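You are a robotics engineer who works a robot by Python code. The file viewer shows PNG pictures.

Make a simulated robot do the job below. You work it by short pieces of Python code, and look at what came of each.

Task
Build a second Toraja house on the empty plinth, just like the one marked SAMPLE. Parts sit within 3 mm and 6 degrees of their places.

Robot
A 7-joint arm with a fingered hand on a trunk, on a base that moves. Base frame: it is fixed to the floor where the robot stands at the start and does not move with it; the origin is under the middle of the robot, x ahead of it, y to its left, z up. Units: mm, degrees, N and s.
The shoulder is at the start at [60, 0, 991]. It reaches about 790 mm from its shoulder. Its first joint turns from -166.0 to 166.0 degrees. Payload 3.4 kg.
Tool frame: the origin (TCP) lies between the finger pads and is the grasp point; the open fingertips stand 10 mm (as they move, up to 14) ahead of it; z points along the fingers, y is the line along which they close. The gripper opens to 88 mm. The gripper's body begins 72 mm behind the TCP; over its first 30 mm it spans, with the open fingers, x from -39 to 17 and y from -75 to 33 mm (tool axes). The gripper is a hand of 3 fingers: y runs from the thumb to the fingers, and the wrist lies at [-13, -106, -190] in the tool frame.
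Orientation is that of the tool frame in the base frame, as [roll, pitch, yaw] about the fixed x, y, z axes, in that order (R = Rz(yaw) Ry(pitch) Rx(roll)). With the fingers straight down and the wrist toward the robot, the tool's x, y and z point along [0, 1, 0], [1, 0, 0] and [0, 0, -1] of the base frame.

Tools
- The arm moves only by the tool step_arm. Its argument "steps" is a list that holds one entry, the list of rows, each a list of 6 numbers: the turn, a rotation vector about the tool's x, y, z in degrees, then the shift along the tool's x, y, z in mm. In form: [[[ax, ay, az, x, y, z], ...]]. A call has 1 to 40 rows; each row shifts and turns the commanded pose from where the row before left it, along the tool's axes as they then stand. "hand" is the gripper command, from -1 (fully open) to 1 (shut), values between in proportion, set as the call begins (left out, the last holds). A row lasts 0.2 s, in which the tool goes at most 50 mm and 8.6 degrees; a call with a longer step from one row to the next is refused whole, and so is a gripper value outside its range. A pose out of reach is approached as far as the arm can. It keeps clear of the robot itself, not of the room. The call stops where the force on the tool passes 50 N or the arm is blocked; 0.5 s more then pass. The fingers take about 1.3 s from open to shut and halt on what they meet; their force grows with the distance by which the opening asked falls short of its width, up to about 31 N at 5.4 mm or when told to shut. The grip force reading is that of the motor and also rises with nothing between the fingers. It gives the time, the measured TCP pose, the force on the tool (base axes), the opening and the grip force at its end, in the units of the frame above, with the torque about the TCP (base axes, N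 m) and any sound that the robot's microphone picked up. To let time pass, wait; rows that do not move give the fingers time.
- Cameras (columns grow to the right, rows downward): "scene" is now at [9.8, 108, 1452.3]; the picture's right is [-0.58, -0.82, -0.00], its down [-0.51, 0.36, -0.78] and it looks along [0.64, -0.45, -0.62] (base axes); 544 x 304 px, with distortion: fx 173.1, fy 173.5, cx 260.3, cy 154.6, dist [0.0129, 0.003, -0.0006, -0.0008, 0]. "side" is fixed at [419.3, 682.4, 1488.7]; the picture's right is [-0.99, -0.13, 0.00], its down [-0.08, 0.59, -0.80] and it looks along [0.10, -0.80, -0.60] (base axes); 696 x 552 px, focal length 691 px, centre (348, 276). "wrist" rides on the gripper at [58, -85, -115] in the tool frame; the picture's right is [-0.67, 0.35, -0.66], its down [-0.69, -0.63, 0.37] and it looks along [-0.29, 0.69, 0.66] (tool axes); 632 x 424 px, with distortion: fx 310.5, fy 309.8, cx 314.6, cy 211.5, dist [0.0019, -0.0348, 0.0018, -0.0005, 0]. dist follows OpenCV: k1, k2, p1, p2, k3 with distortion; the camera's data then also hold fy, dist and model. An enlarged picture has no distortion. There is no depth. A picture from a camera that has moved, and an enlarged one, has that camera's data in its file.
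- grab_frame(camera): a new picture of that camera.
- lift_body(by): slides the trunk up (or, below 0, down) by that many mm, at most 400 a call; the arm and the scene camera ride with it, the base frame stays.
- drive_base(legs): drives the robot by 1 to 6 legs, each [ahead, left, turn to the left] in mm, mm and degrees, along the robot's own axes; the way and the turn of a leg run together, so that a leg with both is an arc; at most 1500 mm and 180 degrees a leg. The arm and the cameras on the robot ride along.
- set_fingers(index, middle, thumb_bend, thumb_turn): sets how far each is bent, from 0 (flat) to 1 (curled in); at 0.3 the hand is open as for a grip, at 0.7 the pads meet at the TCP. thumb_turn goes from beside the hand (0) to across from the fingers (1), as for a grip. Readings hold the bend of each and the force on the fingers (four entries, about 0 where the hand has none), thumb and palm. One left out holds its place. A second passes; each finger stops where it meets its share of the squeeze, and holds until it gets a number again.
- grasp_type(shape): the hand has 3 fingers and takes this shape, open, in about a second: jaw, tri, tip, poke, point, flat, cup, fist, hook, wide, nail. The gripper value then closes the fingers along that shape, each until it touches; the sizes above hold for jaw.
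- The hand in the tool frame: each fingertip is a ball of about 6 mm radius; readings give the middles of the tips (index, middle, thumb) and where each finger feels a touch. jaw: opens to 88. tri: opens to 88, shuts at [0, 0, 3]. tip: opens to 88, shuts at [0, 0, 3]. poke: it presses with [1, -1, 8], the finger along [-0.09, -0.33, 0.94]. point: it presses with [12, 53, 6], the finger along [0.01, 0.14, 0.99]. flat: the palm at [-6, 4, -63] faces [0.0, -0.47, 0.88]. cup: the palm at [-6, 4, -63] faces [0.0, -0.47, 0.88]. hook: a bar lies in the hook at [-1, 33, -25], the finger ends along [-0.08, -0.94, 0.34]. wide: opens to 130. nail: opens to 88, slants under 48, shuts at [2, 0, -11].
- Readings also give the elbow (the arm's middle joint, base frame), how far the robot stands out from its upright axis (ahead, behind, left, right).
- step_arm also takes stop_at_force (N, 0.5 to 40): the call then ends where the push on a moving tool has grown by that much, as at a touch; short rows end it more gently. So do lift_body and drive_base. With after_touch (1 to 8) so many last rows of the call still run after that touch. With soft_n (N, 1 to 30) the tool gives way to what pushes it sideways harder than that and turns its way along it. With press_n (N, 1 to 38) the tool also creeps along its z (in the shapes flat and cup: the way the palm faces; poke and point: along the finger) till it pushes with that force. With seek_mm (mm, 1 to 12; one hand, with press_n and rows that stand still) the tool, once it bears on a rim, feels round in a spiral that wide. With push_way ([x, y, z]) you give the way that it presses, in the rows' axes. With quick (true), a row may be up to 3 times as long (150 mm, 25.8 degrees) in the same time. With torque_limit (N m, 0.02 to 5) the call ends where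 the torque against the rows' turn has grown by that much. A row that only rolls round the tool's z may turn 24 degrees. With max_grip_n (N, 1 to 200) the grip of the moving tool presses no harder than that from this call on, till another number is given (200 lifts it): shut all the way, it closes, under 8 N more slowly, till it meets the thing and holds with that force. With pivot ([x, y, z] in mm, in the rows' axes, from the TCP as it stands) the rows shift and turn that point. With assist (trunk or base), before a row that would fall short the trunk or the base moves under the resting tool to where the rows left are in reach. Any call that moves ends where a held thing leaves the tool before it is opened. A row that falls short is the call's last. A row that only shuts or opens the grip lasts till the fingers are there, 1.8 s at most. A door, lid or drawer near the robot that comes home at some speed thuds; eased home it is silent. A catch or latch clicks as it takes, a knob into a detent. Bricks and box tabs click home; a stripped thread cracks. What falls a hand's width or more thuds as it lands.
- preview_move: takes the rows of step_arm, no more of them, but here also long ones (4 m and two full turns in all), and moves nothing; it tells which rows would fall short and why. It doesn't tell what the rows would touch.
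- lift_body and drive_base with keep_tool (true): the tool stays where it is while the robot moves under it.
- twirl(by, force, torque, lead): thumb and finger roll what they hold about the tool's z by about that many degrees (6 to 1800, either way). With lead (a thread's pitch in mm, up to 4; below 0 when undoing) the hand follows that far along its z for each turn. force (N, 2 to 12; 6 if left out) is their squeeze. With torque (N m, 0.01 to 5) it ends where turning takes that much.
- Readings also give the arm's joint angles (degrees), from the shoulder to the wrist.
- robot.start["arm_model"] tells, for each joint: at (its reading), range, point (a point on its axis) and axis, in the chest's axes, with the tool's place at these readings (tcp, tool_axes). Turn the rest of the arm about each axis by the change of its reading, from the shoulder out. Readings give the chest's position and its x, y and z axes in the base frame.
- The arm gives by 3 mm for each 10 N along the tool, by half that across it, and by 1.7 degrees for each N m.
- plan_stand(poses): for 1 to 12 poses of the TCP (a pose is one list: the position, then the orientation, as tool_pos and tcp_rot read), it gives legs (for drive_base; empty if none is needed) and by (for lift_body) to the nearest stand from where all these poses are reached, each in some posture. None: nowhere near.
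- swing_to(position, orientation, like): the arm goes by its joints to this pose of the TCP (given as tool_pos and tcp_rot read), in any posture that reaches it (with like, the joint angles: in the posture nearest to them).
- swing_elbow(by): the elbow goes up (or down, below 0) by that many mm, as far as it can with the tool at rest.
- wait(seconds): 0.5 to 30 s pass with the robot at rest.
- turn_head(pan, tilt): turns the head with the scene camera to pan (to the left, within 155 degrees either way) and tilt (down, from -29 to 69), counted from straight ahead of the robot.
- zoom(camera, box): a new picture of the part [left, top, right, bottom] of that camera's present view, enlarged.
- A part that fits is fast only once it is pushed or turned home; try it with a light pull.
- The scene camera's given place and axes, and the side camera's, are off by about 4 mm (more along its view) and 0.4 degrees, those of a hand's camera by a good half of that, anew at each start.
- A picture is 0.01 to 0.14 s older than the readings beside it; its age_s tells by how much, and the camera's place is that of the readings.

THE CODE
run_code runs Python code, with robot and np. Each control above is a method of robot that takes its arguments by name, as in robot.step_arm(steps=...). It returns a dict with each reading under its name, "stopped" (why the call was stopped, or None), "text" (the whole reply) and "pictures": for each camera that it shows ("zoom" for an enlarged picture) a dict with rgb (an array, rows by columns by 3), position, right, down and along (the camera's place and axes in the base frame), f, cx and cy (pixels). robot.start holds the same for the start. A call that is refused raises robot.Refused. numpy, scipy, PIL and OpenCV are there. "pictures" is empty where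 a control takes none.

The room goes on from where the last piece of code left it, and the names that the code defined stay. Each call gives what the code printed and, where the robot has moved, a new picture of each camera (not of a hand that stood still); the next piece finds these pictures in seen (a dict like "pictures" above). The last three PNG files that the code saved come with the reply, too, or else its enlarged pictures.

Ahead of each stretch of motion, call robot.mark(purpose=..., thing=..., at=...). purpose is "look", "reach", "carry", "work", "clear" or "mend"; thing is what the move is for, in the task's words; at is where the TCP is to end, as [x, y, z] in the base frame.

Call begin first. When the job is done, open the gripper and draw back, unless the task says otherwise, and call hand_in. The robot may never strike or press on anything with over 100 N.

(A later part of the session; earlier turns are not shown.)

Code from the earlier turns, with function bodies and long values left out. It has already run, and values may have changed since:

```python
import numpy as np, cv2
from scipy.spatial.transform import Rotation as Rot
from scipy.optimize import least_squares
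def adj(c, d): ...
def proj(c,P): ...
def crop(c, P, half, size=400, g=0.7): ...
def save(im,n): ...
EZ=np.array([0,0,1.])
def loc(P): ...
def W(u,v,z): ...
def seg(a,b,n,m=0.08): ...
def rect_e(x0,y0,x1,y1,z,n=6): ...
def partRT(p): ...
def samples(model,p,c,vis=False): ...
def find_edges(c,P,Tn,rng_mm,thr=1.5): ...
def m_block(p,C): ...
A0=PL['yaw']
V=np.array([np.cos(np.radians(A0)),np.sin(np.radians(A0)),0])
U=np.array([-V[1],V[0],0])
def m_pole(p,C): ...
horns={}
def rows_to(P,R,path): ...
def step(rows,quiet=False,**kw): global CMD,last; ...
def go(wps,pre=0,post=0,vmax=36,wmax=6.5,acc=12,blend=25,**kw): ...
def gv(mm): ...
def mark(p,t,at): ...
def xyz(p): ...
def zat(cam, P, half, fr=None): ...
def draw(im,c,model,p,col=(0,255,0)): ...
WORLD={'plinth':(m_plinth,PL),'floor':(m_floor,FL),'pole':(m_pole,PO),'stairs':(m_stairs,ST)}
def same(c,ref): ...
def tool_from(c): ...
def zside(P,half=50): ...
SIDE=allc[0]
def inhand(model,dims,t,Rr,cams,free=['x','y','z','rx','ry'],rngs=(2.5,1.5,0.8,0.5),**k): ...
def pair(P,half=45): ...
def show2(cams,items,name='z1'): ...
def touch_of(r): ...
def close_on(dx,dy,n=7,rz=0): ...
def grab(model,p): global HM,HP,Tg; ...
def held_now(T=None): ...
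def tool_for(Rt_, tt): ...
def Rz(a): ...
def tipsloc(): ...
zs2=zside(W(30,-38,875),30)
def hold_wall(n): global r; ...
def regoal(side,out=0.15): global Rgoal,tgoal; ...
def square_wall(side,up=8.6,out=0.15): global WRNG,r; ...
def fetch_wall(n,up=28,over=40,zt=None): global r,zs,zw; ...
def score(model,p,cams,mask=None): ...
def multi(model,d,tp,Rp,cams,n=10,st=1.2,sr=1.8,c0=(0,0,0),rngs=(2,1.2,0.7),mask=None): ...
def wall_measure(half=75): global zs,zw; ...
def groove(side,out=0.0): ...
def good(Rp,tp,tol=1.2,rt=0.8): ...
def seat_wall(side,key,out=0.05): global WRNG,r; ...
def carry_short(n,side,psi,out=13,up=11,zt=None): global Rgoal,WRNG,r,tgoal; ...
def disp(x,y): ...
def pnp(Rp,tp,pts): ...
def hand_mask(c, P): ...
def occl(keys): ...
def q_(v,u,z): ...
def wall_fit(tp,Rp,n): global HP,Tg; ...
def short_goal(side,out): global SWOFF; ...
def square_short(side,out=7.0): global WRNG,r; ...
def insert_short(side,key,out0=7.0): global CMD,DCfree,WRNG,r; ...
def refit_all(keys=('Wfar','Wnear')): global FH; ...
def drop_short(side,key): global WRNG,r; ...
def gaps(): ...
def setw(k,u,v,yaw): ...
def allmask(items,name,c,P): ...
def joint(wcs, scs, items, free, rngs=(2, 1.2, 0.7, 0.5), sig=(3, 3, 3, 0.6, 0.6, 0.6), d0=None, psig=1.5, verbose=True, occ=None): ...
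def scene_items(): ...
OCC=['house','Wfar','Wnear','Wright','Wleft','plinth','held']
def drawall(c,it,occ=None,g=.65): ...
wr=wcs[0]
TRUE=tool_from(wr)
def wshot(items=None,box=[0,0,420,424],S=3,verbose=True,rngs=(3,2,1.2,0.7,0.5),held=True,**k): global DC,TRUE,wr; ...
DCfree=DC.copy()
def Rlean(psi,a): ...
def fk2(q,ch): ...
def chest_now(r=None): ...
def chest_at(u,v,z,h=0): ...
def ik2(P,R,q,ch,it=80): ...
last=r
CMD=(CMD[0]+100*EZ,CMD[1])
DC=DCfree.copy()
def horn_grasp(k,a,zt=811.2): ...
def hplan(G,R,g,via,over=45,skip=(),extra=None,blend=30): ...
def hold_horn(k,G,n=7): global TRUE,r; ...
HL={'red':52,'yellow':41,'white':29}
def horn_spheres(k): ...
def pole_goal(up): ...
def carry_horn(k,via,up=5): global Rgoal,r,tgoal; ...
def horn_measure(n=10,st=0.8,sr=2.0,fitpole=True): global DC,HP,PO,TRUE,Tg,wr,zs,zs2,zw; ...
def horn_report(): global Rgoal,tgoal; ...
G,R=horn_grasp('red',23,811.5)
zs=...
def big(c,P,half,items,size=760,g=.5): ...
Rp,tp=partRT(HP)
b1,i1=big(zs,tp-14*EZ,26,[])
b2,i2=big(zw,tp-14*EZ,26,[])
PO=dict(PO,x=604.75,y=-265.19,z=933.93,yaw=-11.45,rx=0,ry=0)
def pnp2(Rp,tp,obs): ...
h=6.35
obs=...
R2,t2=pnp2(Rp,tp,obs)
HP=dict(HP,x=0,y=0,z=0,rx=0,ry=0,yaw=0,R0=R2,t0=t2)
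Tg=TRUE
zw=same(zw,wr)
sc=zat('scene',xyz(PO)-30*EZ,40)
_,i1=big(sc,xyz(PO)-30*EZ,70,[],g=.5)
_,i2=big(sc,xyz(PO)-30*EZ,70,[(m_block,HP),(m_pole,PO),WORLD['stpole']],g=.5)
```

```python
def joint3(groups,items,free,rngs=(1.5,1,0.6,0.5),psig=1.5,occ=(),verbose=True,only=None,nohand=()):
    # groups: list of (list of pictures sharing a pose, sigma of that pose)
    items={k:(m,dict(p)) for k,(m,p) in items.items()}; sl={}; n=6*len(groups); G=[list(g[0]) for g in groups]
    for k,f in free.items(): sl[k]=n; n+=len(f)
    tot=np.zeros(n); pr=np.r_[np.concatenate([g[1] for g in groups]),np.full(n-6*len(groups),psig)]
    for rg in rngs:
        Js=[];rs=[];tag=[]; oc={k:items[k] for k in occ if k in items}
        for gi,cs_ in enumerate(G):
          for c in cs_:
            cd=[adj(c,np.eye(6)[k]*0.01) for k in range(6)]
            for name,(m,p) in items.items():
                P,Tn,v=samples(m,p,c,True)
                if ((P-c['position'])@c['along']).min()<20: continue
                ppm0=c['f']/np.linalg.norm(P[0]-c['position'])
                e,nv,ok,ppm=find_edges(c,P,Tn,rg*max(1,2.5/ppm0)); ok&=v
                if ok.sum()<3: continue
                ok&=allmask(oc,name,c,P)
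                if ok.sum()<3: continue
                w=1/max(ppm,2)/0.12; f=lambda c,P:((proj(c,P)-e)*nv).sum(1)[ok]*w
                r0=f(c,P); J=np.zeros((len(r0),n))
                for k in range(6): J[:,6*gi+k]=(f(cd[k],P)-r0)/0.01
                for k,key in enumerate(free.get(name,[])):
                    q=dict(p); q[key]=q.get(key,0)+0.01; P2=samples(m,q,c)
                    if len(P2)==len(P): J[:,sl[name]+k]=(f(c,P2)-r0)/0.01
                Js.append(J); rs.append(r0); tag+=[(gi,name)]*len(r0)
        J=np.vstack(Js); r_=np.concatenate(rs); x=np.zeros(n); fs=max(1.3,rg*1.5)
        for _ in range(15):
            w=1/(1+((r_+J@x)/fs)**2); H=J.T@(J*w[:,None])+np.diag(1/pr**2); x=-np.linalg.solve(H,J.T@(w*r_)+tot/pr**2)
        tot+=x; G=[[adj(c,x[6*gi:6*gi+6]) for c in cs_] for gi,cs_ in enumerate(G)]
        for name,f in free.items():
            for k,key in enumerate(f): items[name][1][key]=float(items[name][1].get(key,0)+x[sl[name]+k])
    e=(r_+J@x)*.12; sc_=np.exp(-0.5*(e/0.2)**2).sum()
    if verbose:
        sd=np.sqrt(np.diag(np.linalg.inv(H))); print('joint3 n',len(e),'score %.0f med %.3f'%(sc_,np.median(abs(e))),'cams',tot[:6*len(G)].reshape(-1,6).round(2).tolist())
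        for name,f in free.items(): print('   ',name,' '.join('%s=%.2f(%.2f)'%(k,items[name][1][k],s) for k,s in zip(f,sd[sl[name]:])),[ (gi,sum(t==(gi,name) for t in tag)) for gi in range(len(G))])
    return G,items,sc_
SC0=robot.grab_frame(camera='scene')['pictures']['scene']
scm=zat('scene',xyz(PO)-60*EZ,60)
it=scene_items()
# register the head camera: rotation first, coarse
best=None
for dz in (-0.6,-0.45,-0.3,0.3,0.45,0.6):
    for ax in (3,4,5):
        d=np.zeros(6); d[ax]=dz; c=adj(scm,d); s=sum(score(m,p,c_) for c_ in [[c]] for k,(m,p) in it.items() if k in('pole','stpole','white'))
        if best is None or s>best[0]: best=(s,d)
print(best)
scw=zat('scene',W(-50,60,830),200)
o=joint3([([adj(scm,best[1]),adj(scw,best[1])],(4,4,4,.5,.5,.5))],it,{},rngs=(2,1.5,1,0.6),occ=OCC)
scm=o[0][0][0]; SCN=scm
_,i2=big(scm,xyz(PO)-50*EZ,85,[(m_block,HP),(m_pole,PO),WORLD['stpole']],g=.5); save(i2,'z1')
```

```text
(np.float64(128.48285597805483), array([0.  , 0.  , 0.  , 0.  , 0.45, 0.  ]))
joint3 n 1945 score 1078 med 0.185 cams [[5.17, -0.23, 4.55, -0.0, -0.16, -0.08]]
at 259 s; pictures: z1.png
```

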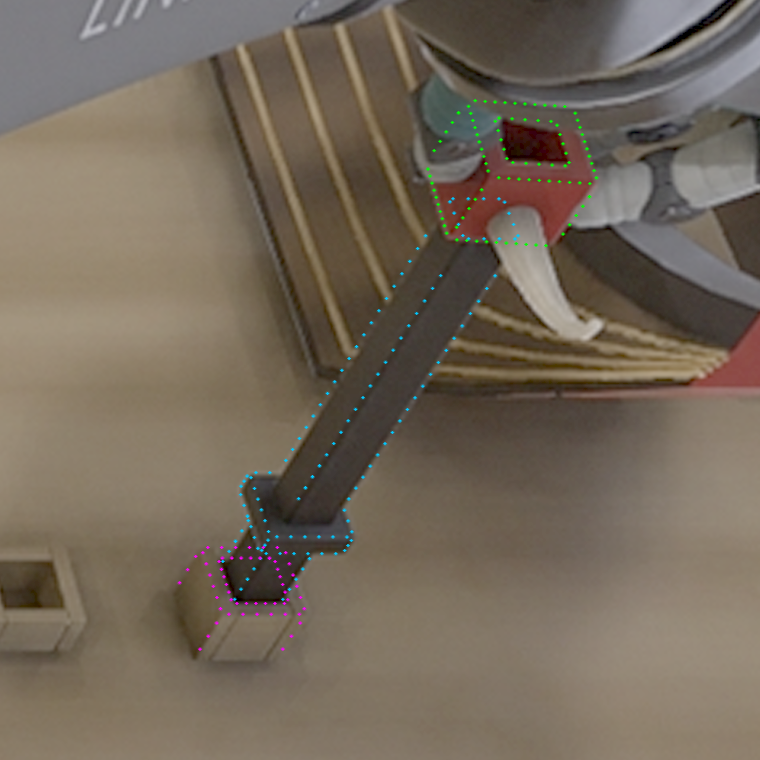

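```python
def rbox_e(lo,hi,b,C,n=8,axes=(0,1,2),crease=True,m=0.12):
    lo=np.array(lo,float); hi=np.array(hi,float); E=[]; mid=(lo+hi)/2; hf=(hi-lo)/2
    for ax in axes:
        i,j=[k for k in range(3) if k!=ax]
        for si in(-1,1):
            for sj in(-1,1):
                vi=si*(C[i]-mid[i])>hf[i]; vj=sj*(C[j]-mid[j])>hf[j]
                if not(vi or vj) or (vi and vj and not crease): continue
                p=mid.copy(); p[i]+=si*(hf[i]-b); p[j]+=sj*(hf[j]-b); nn=np.zeros(3)
                if vi and vj: nn[i]=si*.7071; nn[j]=sj*.7071
                else:
                    d=C-p; nn[i]=-d[j]; nn[j]=d[i]; nn/=np.linalg.norm(nn); nn*=np.sign(nn[i]*si+nn[j]*sj)
                p=p+b*nn; a=p.copy(); c=p.copy(); a[ax]=lo[ax]; c[ax]=hi[ax]; E.append(seg(a,c,n[ax] if np.ndim(n) else n,m))
    return E
def m_pole2(p,C):
    a=p['a']/2; c=p['c']/2; L=p['L']; b=p['b']; k=b*0.45
    E=rbox_e((-a,-a,-p['cz']),(a,a,0),b,C,30,axes=(2,),crease=False,m=0.04)+rbox_e((-c,-c,-p['cz']-p['ch']),(c,c,-p['cz']),p['bc'],C,(6,6,2),crease=False)
    E+=rbox_e((-a,-a,-L+p.get('hid',18)),(a,a,-p['cz']-p['ch']),b,C,6,axes=(2,),crease=False)
    if p.get('top'): E+=[e for e in rbox_e((-a,-a,-50),(a,a,0),b,C,4,axes=(0,1),crease=False,m=.2) if e[0][0,2]>-5]
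    if p.get('bot'): E+=[e for e in rbox_e((-a,-a,-L),(a,a,-50),b,C,5,axes=(0,1),crease=False,m=.2) if e[0][0,2]<-60]
    return E,[('b',(-a+k,-a+k,-L+k),(a-k,a-k,-k)),('b',(-c+k,-c+k,-p['cz']-p['ch']+k),(c-k,c-k,-p['cz']-k))]
def m_cube(p,C):
    lo,hi=np.array((-p['l']/2,-p['w']/2,-p['h'])),np.array((p['l']/2,p['w']/2,0)); b=p['b']
    E=rbox_e(lo,hi,b,C,10)+rect_e(-p['sq']/2,-p['sq']/2,p['sq']/2,p['sq']/2,0,6)
    return E,[('b',tuple(lo+.25),tuple(hi-.25)),('b',(-p.get('hl',30),-4,-13),(p.get('hl',30),4,-4))]
it=scene_items(); it['pole']=(m_pole2,dict(PO,a=11.8,b=0.8,bc=0.6,c=19.7)); it['held']=(m_cube,dict(HP,b=0.4))
zs=same(zs,SIDE); zs2=same(zs2,SIDE); scz=same(sc,SCN); scw2=same(scw,SCN)
sigW=(2,2,2,.4,.4,.4); sigS=(.2,.2,.2,.01,.01,.01); sigC=(1,1,1,.1,.1,.1)
G3,it2,s_=joint3([([wr,zw],sigW),([zs,zs2],sigS),([scm],sigC)],it,{'pole':['x','y','a','b','c','cz','yaw'],'held':['x','y','z','rx','ry','yaw','l','w','h','sq']},rngs=(1.2,0.8,0.6,0.5,0.4),occ=OCC+['pole'],psig=1.0)
def rel(it2):
    Rp,tp=partRT(it2['held'][1]); Rq,tq=partRT(it2['pole'][1]); b=tp-17.8*Rp[:,2]-tq; Rq=min([Rq@Rz(a) for a in(0,90,180,270)],key=lambda R_:np.linalg.norm(R_-Rp))
    e=np.degrees(Rot.from_matrix(Rp@Rq.T).as_rotvec()); print('cube bottom - pole top: u %.2f v %.2f z %.2f | rot u %.2f v %.2f z %.2f'%(b@U,b@V,b[2],e@U,e@V,e[2]))
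rel(it2)
def three(G3,it2,half=24):
    t2=partRT(it2['held'][1])[1]
    save(np.hstack([big(c,t2-14*EZ,half,[it2['held'],it2['pole']],size=520)[1] for c in (G3[1][0],G3[0][1],G3[2][0])]),'z1')
three(G3,it2)
```

```text
joint3 n 1315 score 999 med 0.088 cams [[0.72, 0.58, -0.4, 0.13, -0.08, 0.12], [-0.05, 0.01, -0.02, 0.0, 0.0, -0.0], [-0.42, -0.99, -0.73, -0.04, -0.01, 0.07]]
    pole x=604.38(0.02) y=-265.17(0.06) a=11.40(0.05) b=0.76(0.12) c=19.72(0.04) cz=92.83(0.07) yaw=-11.68(0.17) [(0, 124), (1, 149), (2, 86)]
    held x=-0.11(0.06) y=0.52(0.10) z=0.40(0.09) rx=1.26(0.20) ry=-0.80(0.17) yaw=0.97(0.14) l=21.86(0.05) w=21.61(0.06) h=18.47(0.06) sq=12.38(0.05) [(0, 100), (1, 77), (2, 71)]
cube bottom - pole top: u 1.98 v 0.12 z 5.09 | rot u -1.35 v 2.45 z -2.39
at 259 s; pictures: z1.png
```

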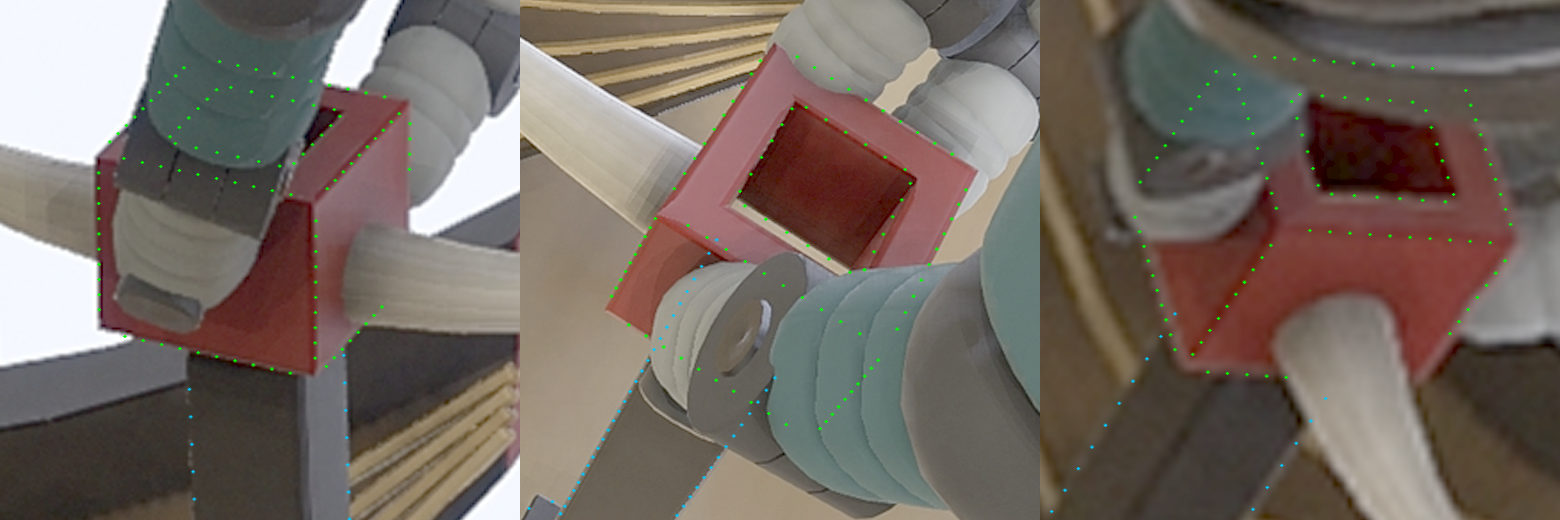

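```python
CUBE=dict(l=21.8,w=21.8,h=18.2,sq=12.45,b=0.4)
def adopt(G3,it2):
    global wr,zw,TRUE,DC,HP,Tg,PO,HM
    wr,zw=G3[0]; TRUE=tool_from(wr); DC=TRUE[0]-CMD[0]; HP=it2['held'][1]; HM=m_cube; Tg=TRUE; PO=it2['pole'][1]; WORLD['pole']=(m_pole2,PO)
adopt(G3,it2); HP.update(CUBE)
def pole_goal(up):
    Rp_,tp_=partRT(PO); Rh_=held_now()[0]
    Rg=min([Rp_,Rp_@Rz(180)],key=lambda R_:np.linalg.norm(R_-Rh_)); return Rg,tp_+Rp_[:,2]*(18.2+up)
def rel(it2):
    Rp,tp=partRT(it2['held'][1]); Rq,tq=partRT(it2['pole'][1]); b=tp-18.2*Rp[:,2]-tq; Rq=min([Rq@Rz(a) for a in(0,90,180,270)],key=lambda R_:np.linalg.norm(R_-Rp))
    e=np.degrees(Rot.from_matrix(Rp@Rq.T).as_rotvec()); print('cube bottom - pole top: u %.2f v %.2f z %.2f | rot u %.2f v %.2f z %.2f'%(b@U,b@V,b[2],e@U,e@V,e[2])); return b,e
def horn3(n=1,polefree=['x','y'],st=0.7,sr=2.0):
    global G3,it2,zs,zs2,scm,zw
    wshot(verbose=False,rngs=(3,2,1.2,0.7)); Rp,tp=held_now(); zs,zw=pair(tp-22*EZ,45); zs2=zside(xyz(PO)-85*EZ,60); scm=same(zat('scene',xyz(PO)-60*EZ,60),SCN)
    it=scene_items(); rs_=np.random.RandomState(2); cand=[]
    for i in range(n):
        Rd=Rot.from_rotvec(np.radians(rs_.randn(3)*sr*(i>0))).as_matrix(); t2=tp+rs_.randn(3)*st*(i>0)
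        h=inhand(m_cube,{a:b for a,b in HP.items() if a not in('R0','t0')},t2,Rp@Rd,[zs,zw],['x','y','z','rx','ry','yaw'],(1.5,1,0.6) if n>1 else (1,0.6),verbose=False,mask=hand_mask); cand.append((score(m_cube,h,[zs,zw,scm],hand_mask),h))
    cand.sort(key=lambda a:-a[0]); print('scores',[int(c[0]) for c in cand]); it['held']=(m_cube,cand[0][1])
    G3,it2,s_=joint3([([wr,zw],sigW),([zs,zs2],sigS),([scm],sigC)],it,{'pole':polefree,'held':['x','y','z','rx','ry','yaw']},rngs=(1.0,0.7,0.5,0.4),occ=OCC+['pole'],psig=1.0)
    adopt(G3,it2); three(G3,it2); return rel(it2)
Rgoal,tgoal=pole_goal(3.4); Pn,Rn=tool_for(Rgoal,tgoal)
r=go([(Pn,Rn)],vmax=5,acc=4,wmax=2.5); b,e=horn3()
```

```text
t 260.4 pos [605.9, -268.4, 950.1] loc [-213.99  162.27  950.1 ] rot [177.5, -21.8, -7.9] F [-0.4, -0.3, -0.4] gap 16.7 grip 11.3 stop: None err [ 1.76  2.45 -0.18] [ 0.07 -0.23  0.21]
   > touch: [[5.3, 11.1, 2.5], [-9.3, 10.1, 2.7], [-1.0, -11.7, 1.7]]
   > joints allow a turn about the tool's z of: [100.0, -30.0]
true loc [-212.44  159.78  953.3 ] -reading [-2.13  2.01  3.2 ] -cmd [-0.37  4.46  3.01] rot-cmd [ 0.   -0.37  0.24] score 183
scores [124]
joint3 n 1360 score 1043 med 0.081 cams [[-0.31, 0.51, 0.02, 0.08, 0.06, -0.01], [-0.01, -0.01, 0.04, 0.0, 0.0, 0.0], [-0.46, -0.92, -0.77, -0.04, -0.01, 0.07]]
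    pole x=604.33(0.02) y=-265.14(0.03) [(0, 157), (1, 145), (2, 90)]
    held x=-0.02(0.04) y=0.17(0.08) z=-0.36(0.06) rx=-0.00(0.18) ry=-0.01(0.14) yaw=0.12(0.13) [(0, 105), (1, 69), (2, 70)]
cube bottom - pole top: u -0.22 v 0.15 z 2.94 | rot u -0.26 v 0.20 z 0.08
at 260 s; pictures: scene, wrist, side, z1.png
```

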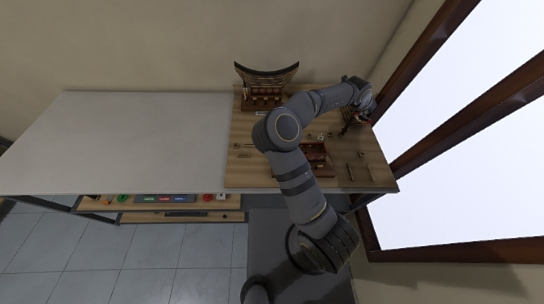

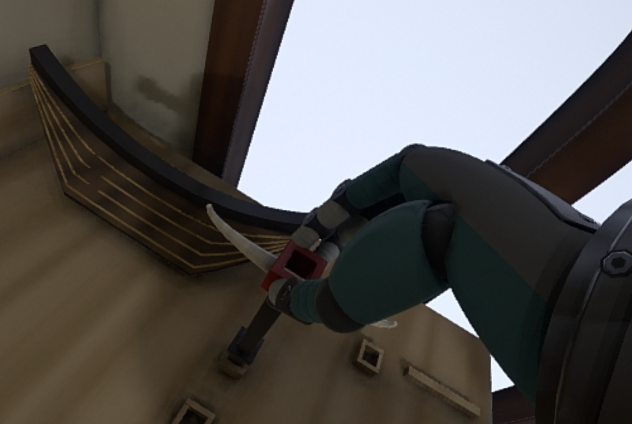

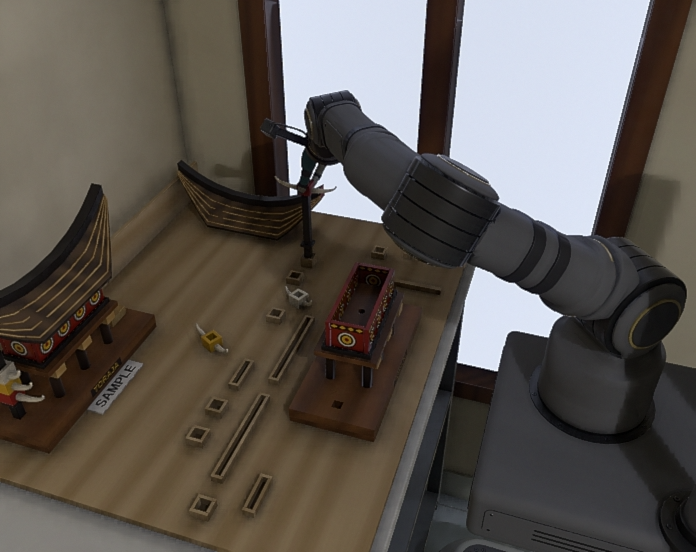

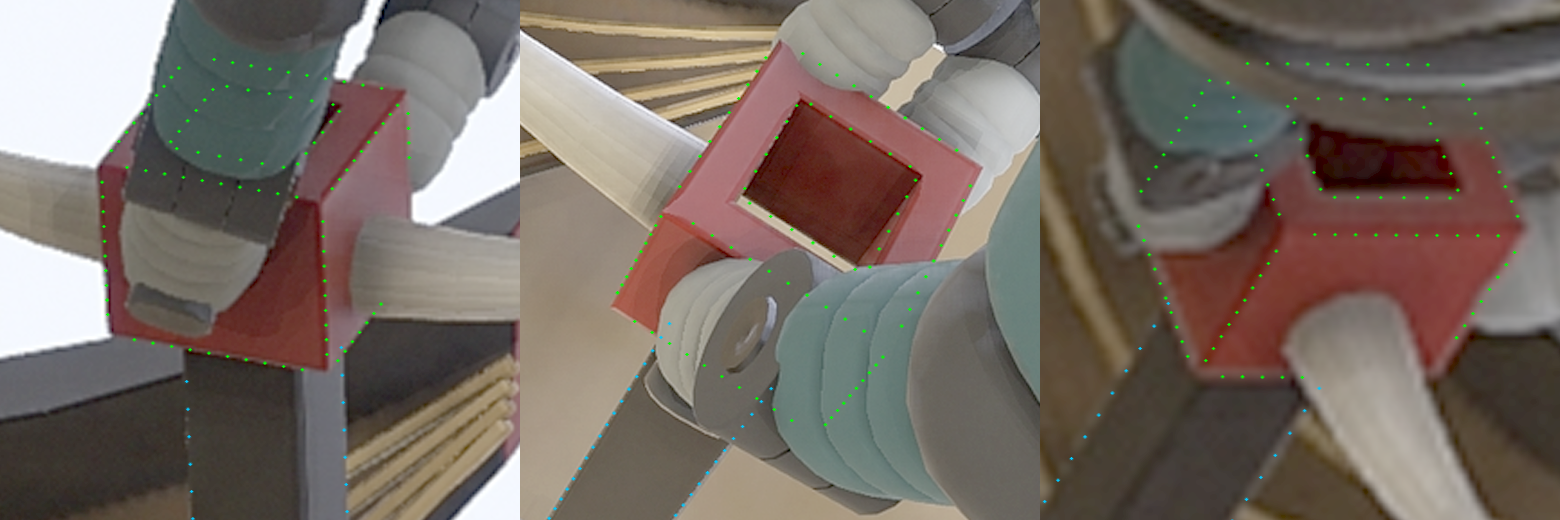

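```python
def thread(k,b,depth,extra=1.0,f=3):
    global r,CMD,DCfree
    DCfree=DC.copy(); P,R=CMD; P1=P-np.r_[b[:2],0]; D=b[2]+depth; g=b[2]
    ds=[d for d in (g-2.2,g-1.0,g,g+1,g+2.2,g+4,g+7) if d>0.2]; n=int(np.ceil((D-5-ds[-1])/5)); ds+=list(np.linspace(ds[-1],D-5,n+1)[1:])+[D-2.6,D-1,D,D+extra]
    z0=last['tool_pos'][2]; ez=z0-P[2]; mark('carry',k+' horn',P1-D*EZ)
    r=step(rows_to(P,R,[(P1-d*EZ,R) for d in ds]),stop_at_force=f)
    if r['stopped']: CMD=(np.r_[CMD[0][:2],r['tool_pos'][2]-ez],CMD[1])
    print('went down %.1f of %.1f'%(z0-r['tool_pos'][2],D),r['finger forces'],r['joint angles'],loc(np.array(r['elbow'])))
    wshot(verbose=False); Rp,tp=held_now(); print('cube top',loc(tp))
    zs=zside(xyz(PO)-60*EZ,75); zw=same(zat('wrist',tp,45),wr); scm=same(zat('scene',xyz(PO)-60*EZ,60),SCN)
    h=(m_cube,dict(HP,x=0,y=0,z=0,rx=0,ry=0,yaw=0,R0=Rp,t0=tp))
    save(np.hstack([big(c,P_,hf,[h,(m_pole2,PO)],size=520)[1] for c,P_,hf in ((zs,xyz(PO)-60*EZ,75),(zw,tp,36),(scm,xyz(PO)-60*EZ,65))]),'z1')
thread('red',b,92.8)
```

```text
t 266.4 pos [607.5, -267.5, 855.2] loc [-212.8   163.66  855.2 ] rot [177.5, -21.8, -7.9] F [-0.2, 0.0, 0.6] gap 15.9 grip 11.3 stop: None err [3.47 3.11 1.66] [ 0.07 -0.23  0.21]
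   > touch: [[5.4, 10.0, 3.7], [-9.1, 9.0, 3.1], [0.2, -11.7, 3.7]]
   > joints allow a turn about the tool's z of: [130.0, -10.0]
went down 94.9 of 95.7 [6.3, 4.4, 0.0, 0.1, 10.6, 0.0] [-35.7, 61.2, -71.6, 105.8, 61.1, 22.4, 37.3] [ 129.76  -95.84 1130.7 ]
true loc [-212.62  159.86  858.1 ] -reading [-3.69  0.92  2.9 ] -cmd [-0.23  4.03  4.55] rot-cmd [ 0.68 -0.48  0.13] score 110
cube top [-211.77  160.27  860.17]
at 266 s; pictures: scene, wrist, side, z1.png
```

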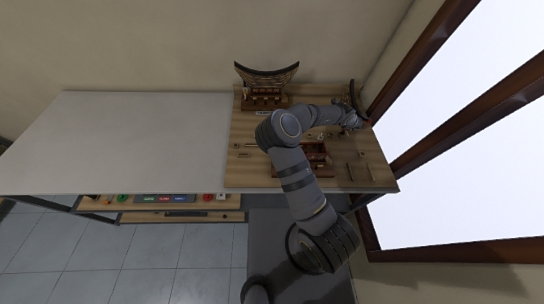

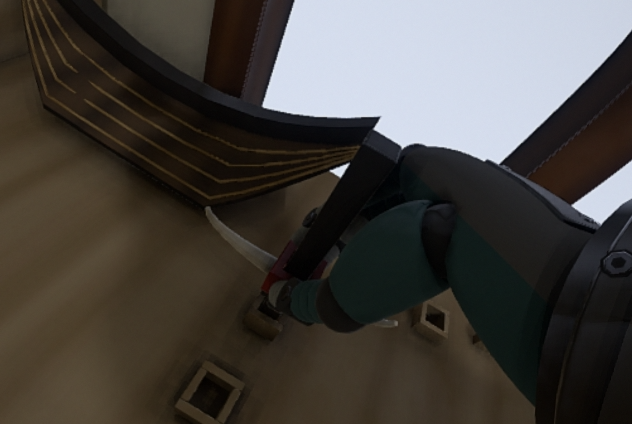

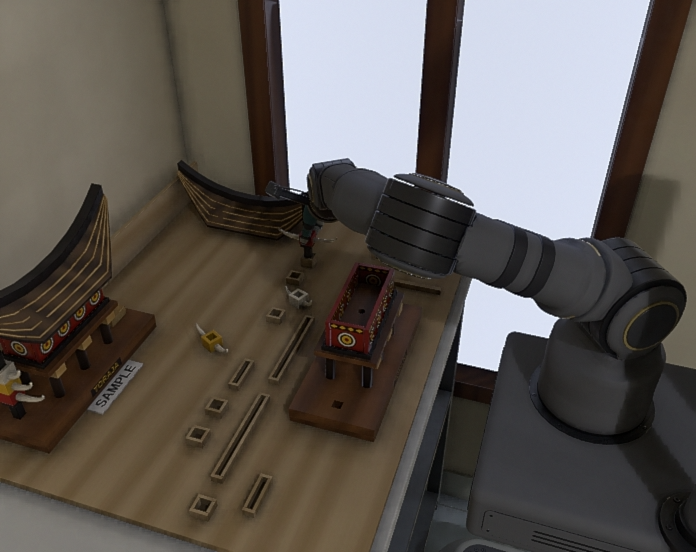

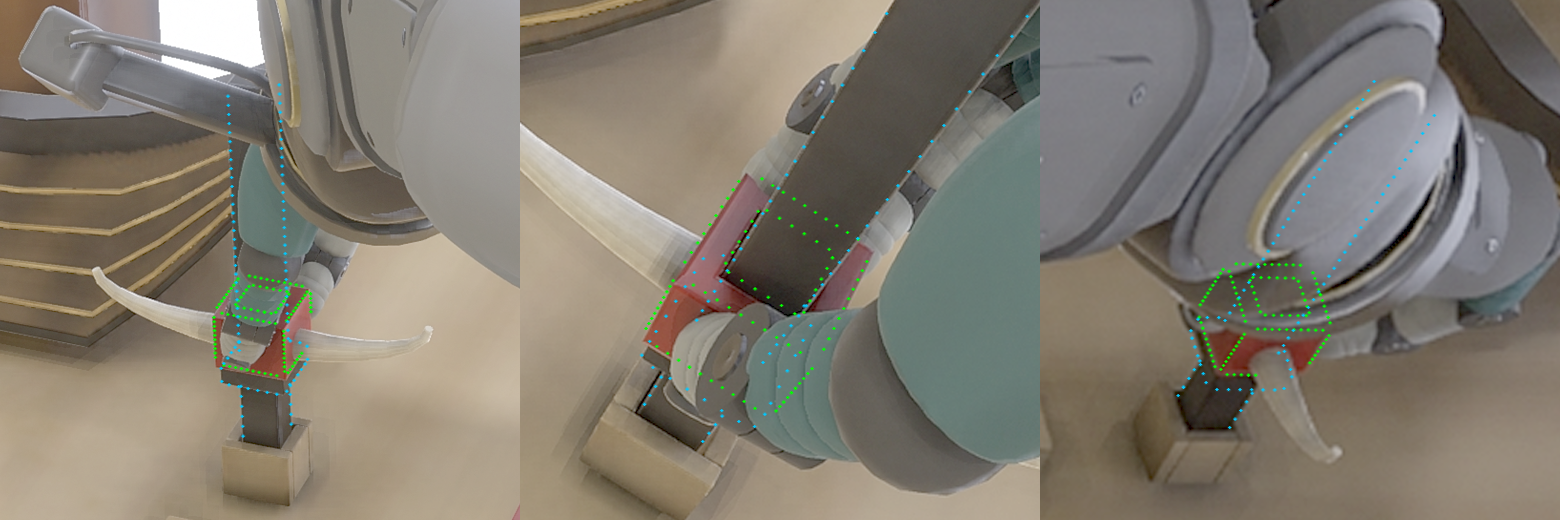

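```python
def on_pole(k,i):
    Rq,tq=partRT(PO); t=tq+Rq[:,2]*(-92.8+18.05*(i+1)); WORLD[k]=(m_cube,dict(CUBE,x=t[0],y=t[1],z=t[2],yaw=PO['yaw'],rx=PO.get('rx',0),ry=PO.get('ry',0),hl=HL[k]))
def leave_to_horn(k,a,via,run=True):
    global r,DC,G,zs,zw
    DC=DCfree.copy(); P,R0=CMD; G,R=horn_grasp(k,a,811.3 if a>12 else 810.0)
    v=[(P+DC-R0[:,2]*25,R0),(P+DC-R0[:,2]*52-V*22,R0)]+via
    rows,c,ok=hplan(G+4*EZ,R,34,v,over=42,blend=20)
    if not(ok and c>2 and run): print('NOT RUN'); return False
    mark('reach',k+' horn',G-DC); r=step([[0.]*6]+rows,hand=gv(34)); print(r['joint angles'],loc(np.array(r['elbow'])))
    wshot(rngs=(5,3,2,1.2,0.7,0.5)); print('G-TRUE',loc(G)-loc(TRUE[0]),tipsloc())
    zs,zw=pair(xyz(horns[k])-8*EZ,45); show2([zs,zw,zside(xyz(PO)-70*EZ,85)],[(m_block,horns[k]),(m_pole2,PO),WORLD['red']]); return True
on_pole('red',0)
leave_to_horn('yellow',18,[(W(-160,112,915),None),(W(-50,165,895),None)],run=False)
```

```text
clear: red 5.6 (0/47 s44), yellow 5.7 (46/47 s29), table 7.6 (46/47 s29), pole 8.7 (0/47 s45), redhorn 11.1 (0/47 s44), yellowhorn 11.7 (46/47 s14)
14 every row is in reach
fingertips at the last pose, as now bent (base frame): [[708.0, -58.0, 813.0], [697.0, -49.0, 808.0], [723.0, -33.0, 812.0]]
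NOT RUN
at 266 s; pictures: scene, wrist, side
```

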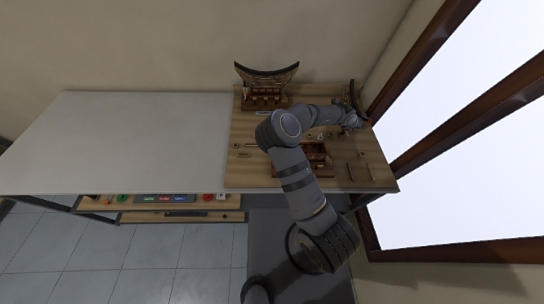

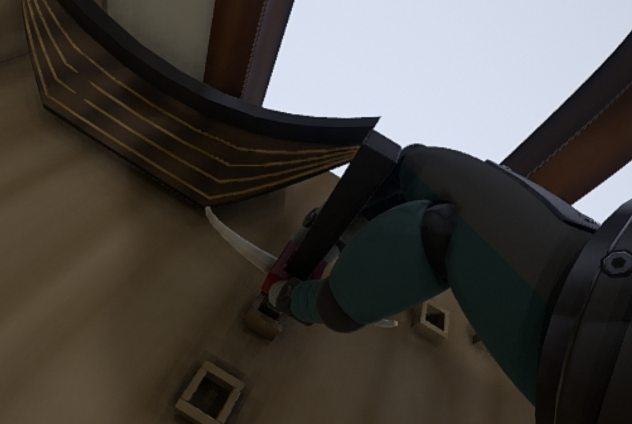

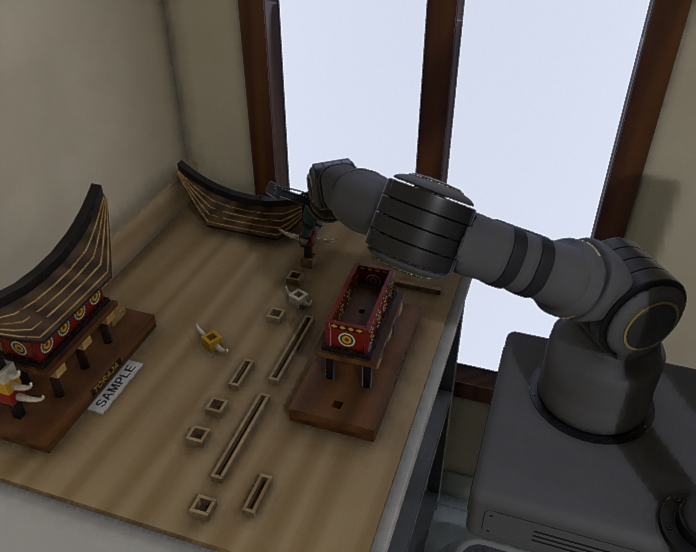

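```python
leave_to_horn('yellow',18,[(W(-160,112,915),None),(W(-50,165,895),None)])
```

```text
clear: red 5.6 (0/47 s44), yellow 5.7 (46/47 s29), table 7.6 (46/47 s29), pole 8.7 (0/47 s45), redhorn 11.1 (0/47 s44), yellowhorn 11.7 (46/47 s14)
14 every row is in reach
fingertips at the last pose, as now bent (base frame): [[708.0, -58.0, 813.0], [697.0, -49.0, 808.0], [723.0, -33.0, 812.0]]
t 271.6 pos [712.5, -44.3, 815.6] loc [ 26.6  223.11 815.6 ] rot [180.0, -18.1, -39.1] F [-0.5, 0.9, -0.2] gap 31.7 grip 0.0 stop: None err [1.73 3.72 3.03] [-0.06 -0.08  0.37]
   > joints allow a turn about the tool's z of: [40.0, -140.0]
[-46.8, 90.2, -85.3, 59.6, 47.2, 82.0, 115.4] [ 189.57 -103.76 1014.7 ]
joint n 451 score 337 med 0.109 cam [ 2.27 -0.77 -1.67  0.12 -0.01 -0.08] sd [0.05 0.06 0.08 0.01 0.01 0.01]
true loc [ 27.36 219.61 818.02] -reading [-3.28  1.43  2.42] -cmd [-1.55  5.15  5.44] rot-cmd [-0.13 -0.01  0.48] score 337
G-TRUE [-0.26  1.25 -6.72] [array([  4.61, 214.1 , 816.34]), array([ 11.06, 200.74, 811.82]), array([ 47.4 , 231.77, 815.19])]
at 272 s; pictures: scene, wrist, side, z1.png
```

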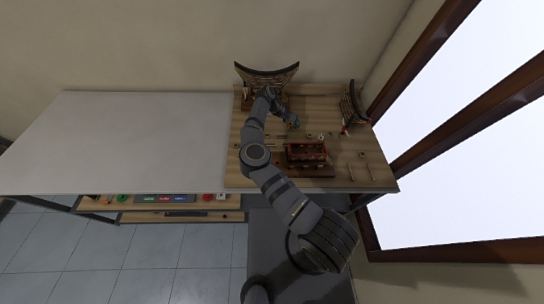

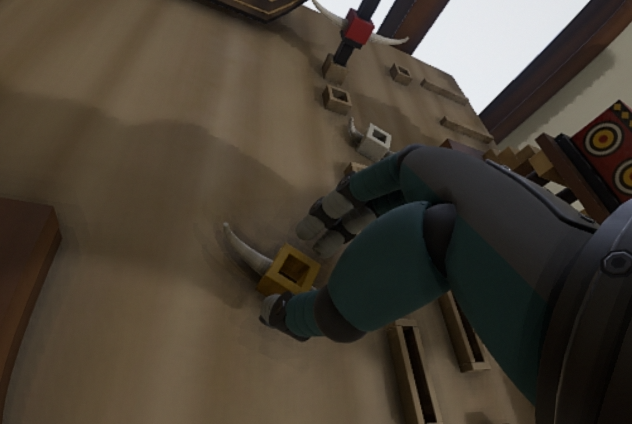

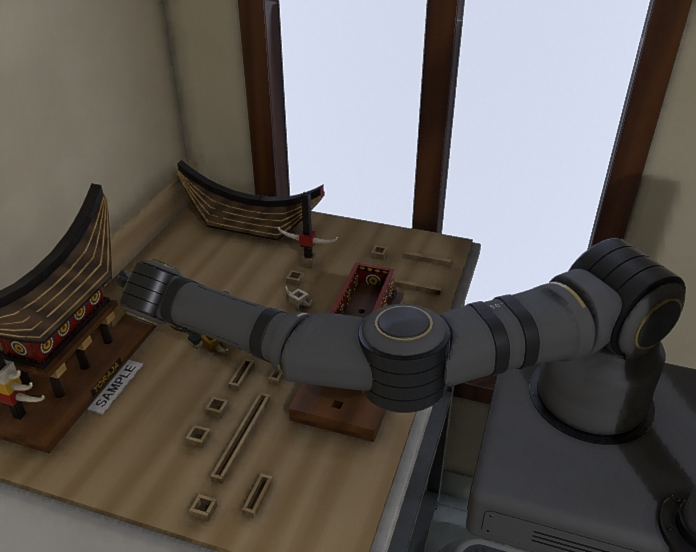

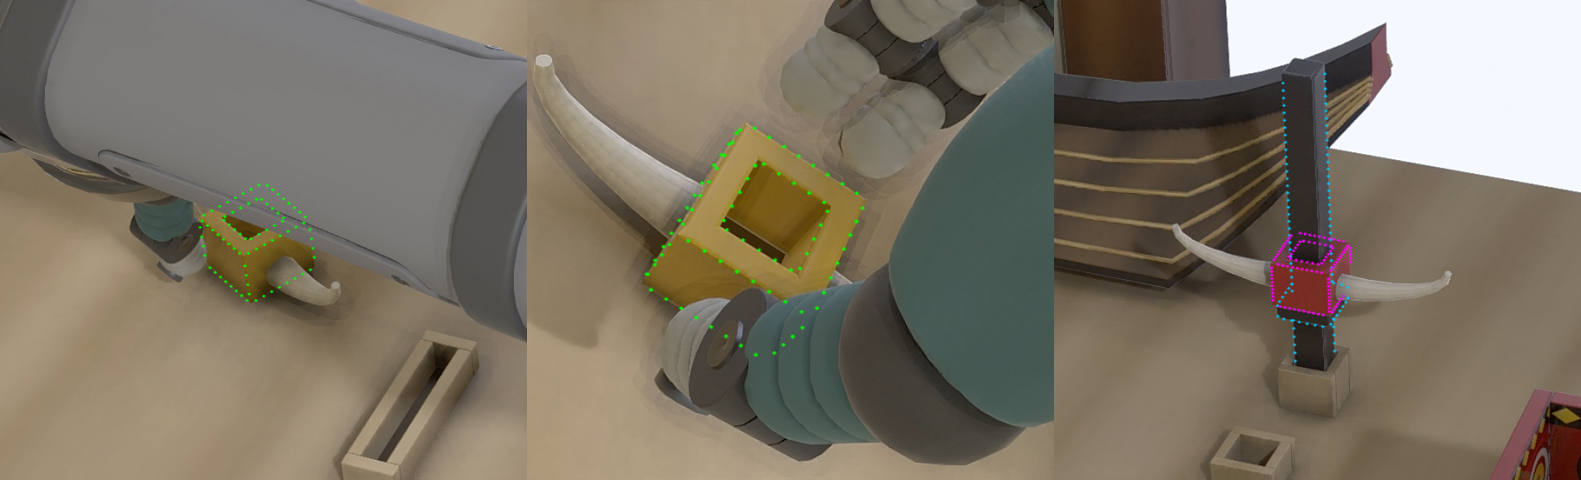

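```python
def refit_pole(names,free=['x','y','yaw','rx','ry'],top=False):
    global PO,wr,TRUE,DC
    z1_=zside(xyz(PO)-30*EZ,50); z2_=zside(xyz(PO)-90*EZ,50); sm=same(zat('scene',xyz(PO)-60*EZ,60),SCN)
    it=scene_items(); it['pole']=(m_pole2,dict(PO,top=True)); fr={'pole':free+(['z','cz'] if top else [])}
    for k in names: fr[k]=['x','y','z','yaw']
    G_,i2,_=joint3([([wr],sigW),([z1_,z2_],sigS),([sm],sigC)],it,fr,rngs=(2,1.2,0.7,0.5),occ=OCC+['pole']+names,psig=1.5)
    PO=dict(i2['pole'][1],top=False); WORLD['pole']=(m_pole2,PO)
    for k in names: WORLD[k]=i2[k]
    print('pole top',loc(xyz(PO)),'collar',PO['z']-PO['cz'])
    save(np.hstack([big(c,xyz(PO)-55*EZ,70,[i2['pole']]+[i2[k] for k in names],size=600)[1] for c in (zside(xyz(PO)-55*EZ,70),G_[2][0])]),'z2')
refit_pole(['red'],top=True)
```

```text
joint3 n 1483 score 1111 med 0.105 cams [[0.05, 0.01, -0.08, 0.0, -0.02, 0.01], [-0.0, -0.4, 0.1, -0.01, 0.0, -0.02], [-0.91, -0.38, -0.31, -0.04, -0.01, 0.09]]
    pole x=604.35(0.04) y=-264.84(0.11) yaw=-11.98(0.20) rx=-0.23(0.06) ry=-0.08(0.03) z=934.69(0.09) cz=93.29(0.10) [(0, 35), (1, 154), (2, 77)]
    red x=604.36(0.02) y=-264.98(0.04) z=859.26(0.03) yaw=-9.77(0.10) [(0, 88), (1, 177), (2, 88)]
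pole top [-210.81  160.05  934.69] collar 841.4023445810956
at 272 s; pictures: z2.png
```

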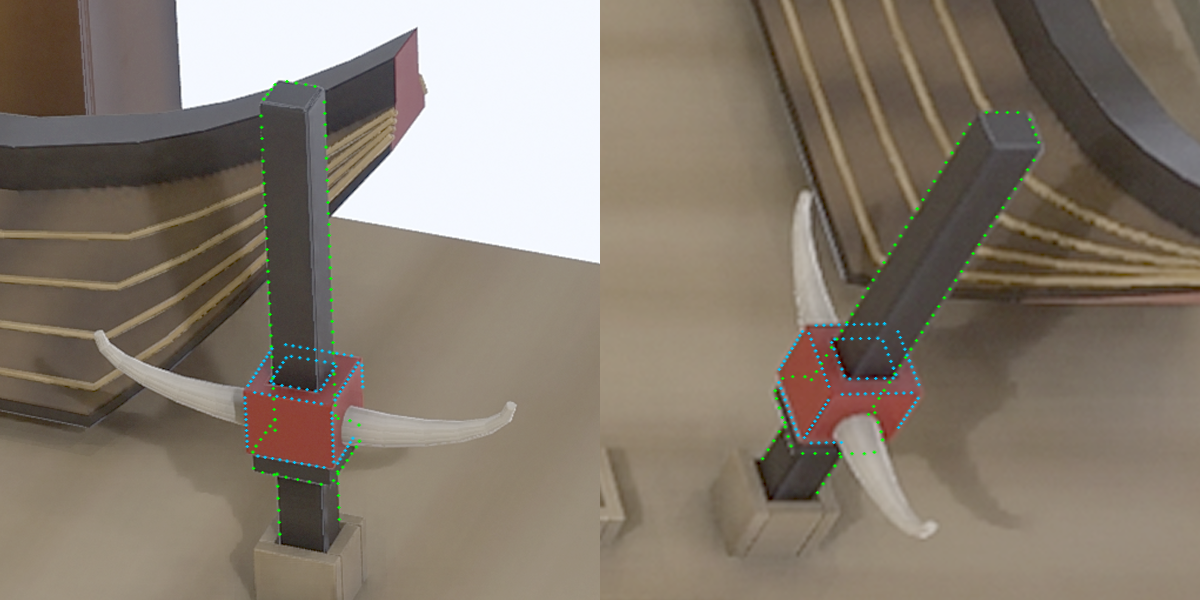

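```python
PO=dict(PO,rx=0,ry=0,y=-265.05); WORLD['pole']=(m_pole2,PO)
def hold_horn(k,G,n=7):
    global r,TRUE
    d=G-TRUE[0]
    if np.linalg.norm(d)>0.8:
        r=step(rows_to(*CMD,[(CMD[0]+d*np.array([1,1,0.6]),CMD[1]),(CMD[0]+d,CMD[1])] if d[2]<-2.5 else [(CMD[0]+d,CMD[1])]),quiet=True); print(r['force'])
    r=close_on(0,0,n); tc=touch_of(r); TRUE=(CMD[0]+DC,TRUE[1])
    if not(tc and tc[2] is not None and tc[0] is not None and tc[1] is not None) or abs(r['finger_gap']-18.5)>3: return False
    WORLD.pop(k); grab(m_cube,dict(horns[k],**CUBE,hl=HL[k])); return True
G,R=horn_grasp('yellow',18,810.8)
if hold_horn('yellow',G):
    P0_=CMD[0]; dDC=DCfree-DC
    ok=carry_horn('yellow',[W(-10,208,895),W(-100,183,955),W(-180,165,975)],up=6.5-dDC[2]*0+2)
    if ok: DC=DCfree.copy(); b,e=horn3(n=10)
else: zs,zw=pair(xyz(horns['yellow'])-8*EZ,45); show2([zs,zw],[])
```

```text
[0.1, 0.4, 0.8]
t 273.8 pos [713.7, -45.2, 807.0] loc [ 25.95 224.46 807.  ] rot [180.0, -18.1, -39.1] F [0.2, 0.3, -0.2] gap 19.2 grip 6.8 stop: None err [1.75 3.32 1.64] [-0.06 -0.08  0.37]
   > mean force: [0.1, -0.09, -0.03]
   > touch: [[4.5, 11.5, 3.2], [-9.2, 12.7, 3.5], [0.1, -9.8, 2.3]]
   > joints allow a turn about the tool's z of: [40.0, -150.0]
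[[4.9, 16.0, 3.4], [-9.3, 15.6, 3.2], [0.3, -13.9, 2.2]] [4.2, 2.9, 0.0, 0.0, 7.1, 0.0]
clear: pole 8.9 (41/42 s75), stSW1 25.6 (0/42 s65), sampleroof 28.4 (0/42 s64), samplewalls 44.0 (0/42 s64), sample 58.8 (0/42 s64)
13 every row is in reach
t 277.0 pos [607.6, -267.8, 955.2] loc [-213.07  163.82  955.2 ] rot [-179.9, -17.8, -11.8] F [-0.3, 0.7, 0.2] gap 17.6 grip 10.9 stop: None err [1.56 2.43 1.73] [0.13 0.18 0.21]
   > touch: [[5.1, 11.9, 2.4], [-9.4, 11.7, 3.2], [-0.1, -10.0, 2.5]]
   > joints allow a turn about the tool's z of: [80.0, -40.0]
[[4.9, 16.0, 3.4], [-11.1, 16.0, 1.9], [0.3, -13.9, 2.2]] [-37.7, 59.7, -86.7, 95.8, 48.5, 45.1, 45.9]
true loc [-212.2   160.2   958.44] -reading [-3.37  1.56  3.24] -cmd [-1.82  3.99  4.97] rot-cmd [ 0.27 -0.04  0.3 ] score 206
Traceback (most recent call last):
  File "code135", line 14, in <module>
    if ok: DC=DCfree.copy(); b,e=horn3(n=10)
                                 ~~~~~^^^^^^
  File "code130", line 18, in horn3
    h=inhand(m_cube,{a:b for a,b in HP.items() if a not in('R0','t0')},t2,Rp@Rd,[zs,zw],['x','y','z','rx','ry','yaw'],(1.5,1,0.6) if n>1 else (1,0.6),verbose=False,mask=hand_mask); cand.append((score(m_cube,h,[zs,zw,scm],hand_mask),h))
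  File "code31", line 45, in inhand
    return fit(model,p,free,cams,rngs,**k)
ValueError: operands could not be broadcast together with shapes (94,2) (114,2)
at 277 s; pictures: scene, wrist, side, 1696_zoom.png, 1697_zoom.png, 1699_zoom.png
```

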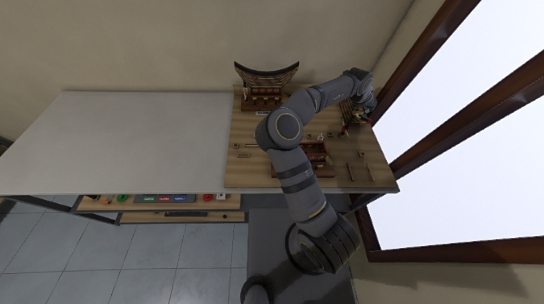

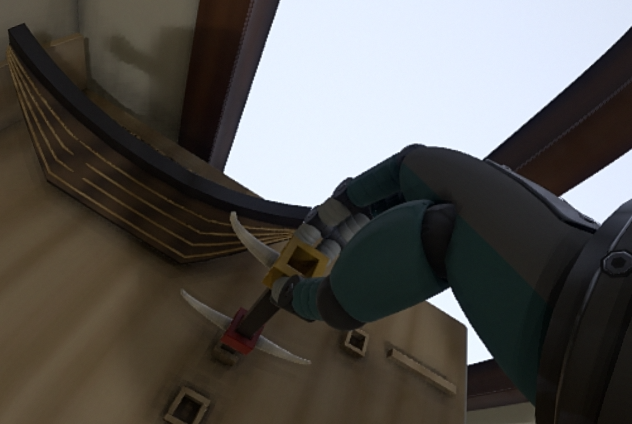

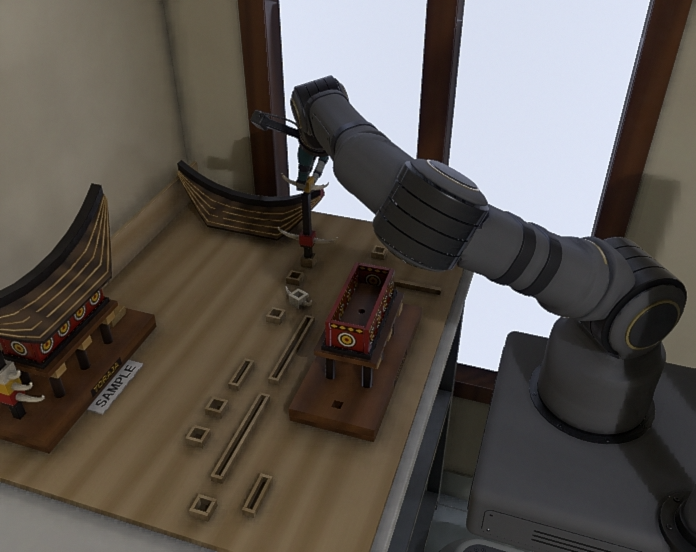

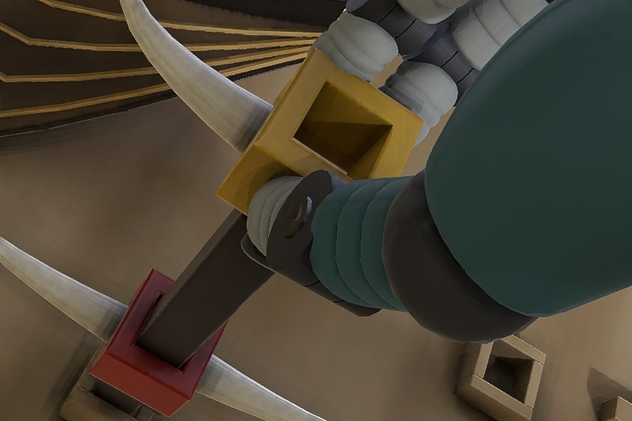

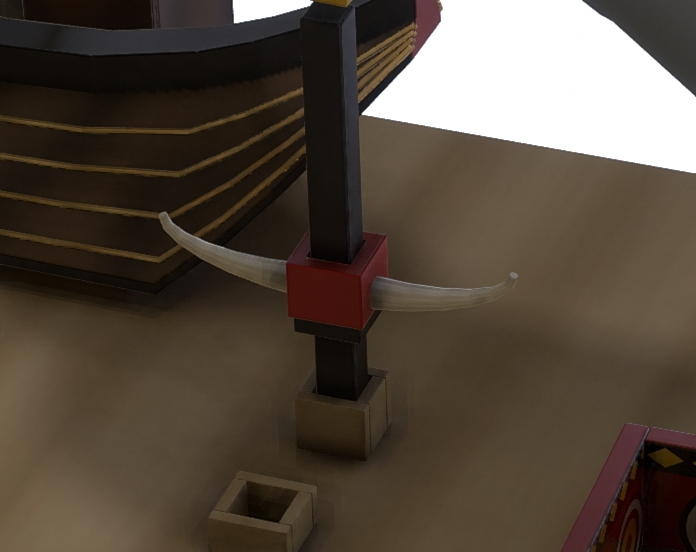

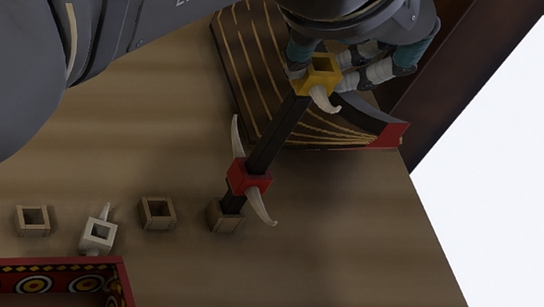

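```python
def horn3(n=1,polefree=['x','y'],st=0.8,sr=2.5):
    global G3,it2,zs,zs2,scm,zw
    wshot(verbose=False,rngs=(3,2,1.2,0.7)); Rp,tp=held_now(); zs,zw=pair(tp-22*EZ,45); zs2=zside(xyz(PO)-85*EZ,60); scm=same(zat('scene',xyz(PO)-60*EZ,60),SCN)
    it=scene_items(); rs_=np.random.RandomState(2); cand=[]
    for i in range(n):
        Rd=Rot.from_rotvec(np.radians(rs_.randn(3)*sr*(i>0))).as_matrix(); t2=tp+rs_.randn(3)*st*(i>0)
        h=inhand(m_block,{a:b for a,b in HP.items() if a not in('R0','t0')},t2,Rp@Rd,[zs,zw],['x','y','z','rx','ry','yaw'],(2,1.2,0.6) if n>1 else (1,0.6),verbose=False,mask=hand_mask); cand.append((score(m_cube,h,[zs,zw,scm],hand_mask),h))
    cand.sort(key=lambda a:-a[0]); print('scores',[int(c[0]) for c in cand]); it['held']=(m_cube,cand[0][1])
    G3,it2,s_=joint3([([wr,zw],sigW),([zs,zs2],sigS),([scm],sigC)],it,{'pole':polefree,'held':['x','y','z','rx','ry','yaw']},rngs=(1.0,0.7,0.5,0.4),occ=OCC+['pole','red','yellow'],psig=1.0)
    adopt(G3,it2); three(G3,it2); return rel(it2)
b,e=horn3(n=14)
```

```text
true loc [-212.21  160.21  958.44] -reading [-3.37  1.55  3.24] -cmd [-1.81  3.98  4.97] rot-cmd [ 0.28 -0.04  0.31] score 213
scores [92, 92, 92, 91, 91, 91, 91, 91, 91, 91, 89, 89, 89, 89]
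joint3 n 1692 score 1217 med 0.107 cams [[-1.29, 0.11, 0.98, -0.06, 0.19, -0.15], [-0.05, 0.08, -0.23, 0.01, 0.0, -0.0], [-0.43, -0.16, -1.3, 0.01, -0.03, 0.13]]
    pole x=604.41(0.02) y=-265.30(0.03) [(0, 100), (1, 123), (2, 65)]
    held x=1.63(0.04) y=-0.88(0.06) z=-1.96(0.05) rx=0.12(0.15) ry=2.87(0.12) yaw=1.42(0.10) [(0, 136), (1, 61), (2, 77)]
cube bottom - pole top: u -1.07 v 0.80 z 7.97 | rot u -0.16 v 1.73 z -1.37
at 277 s; pictures: z1.png
```

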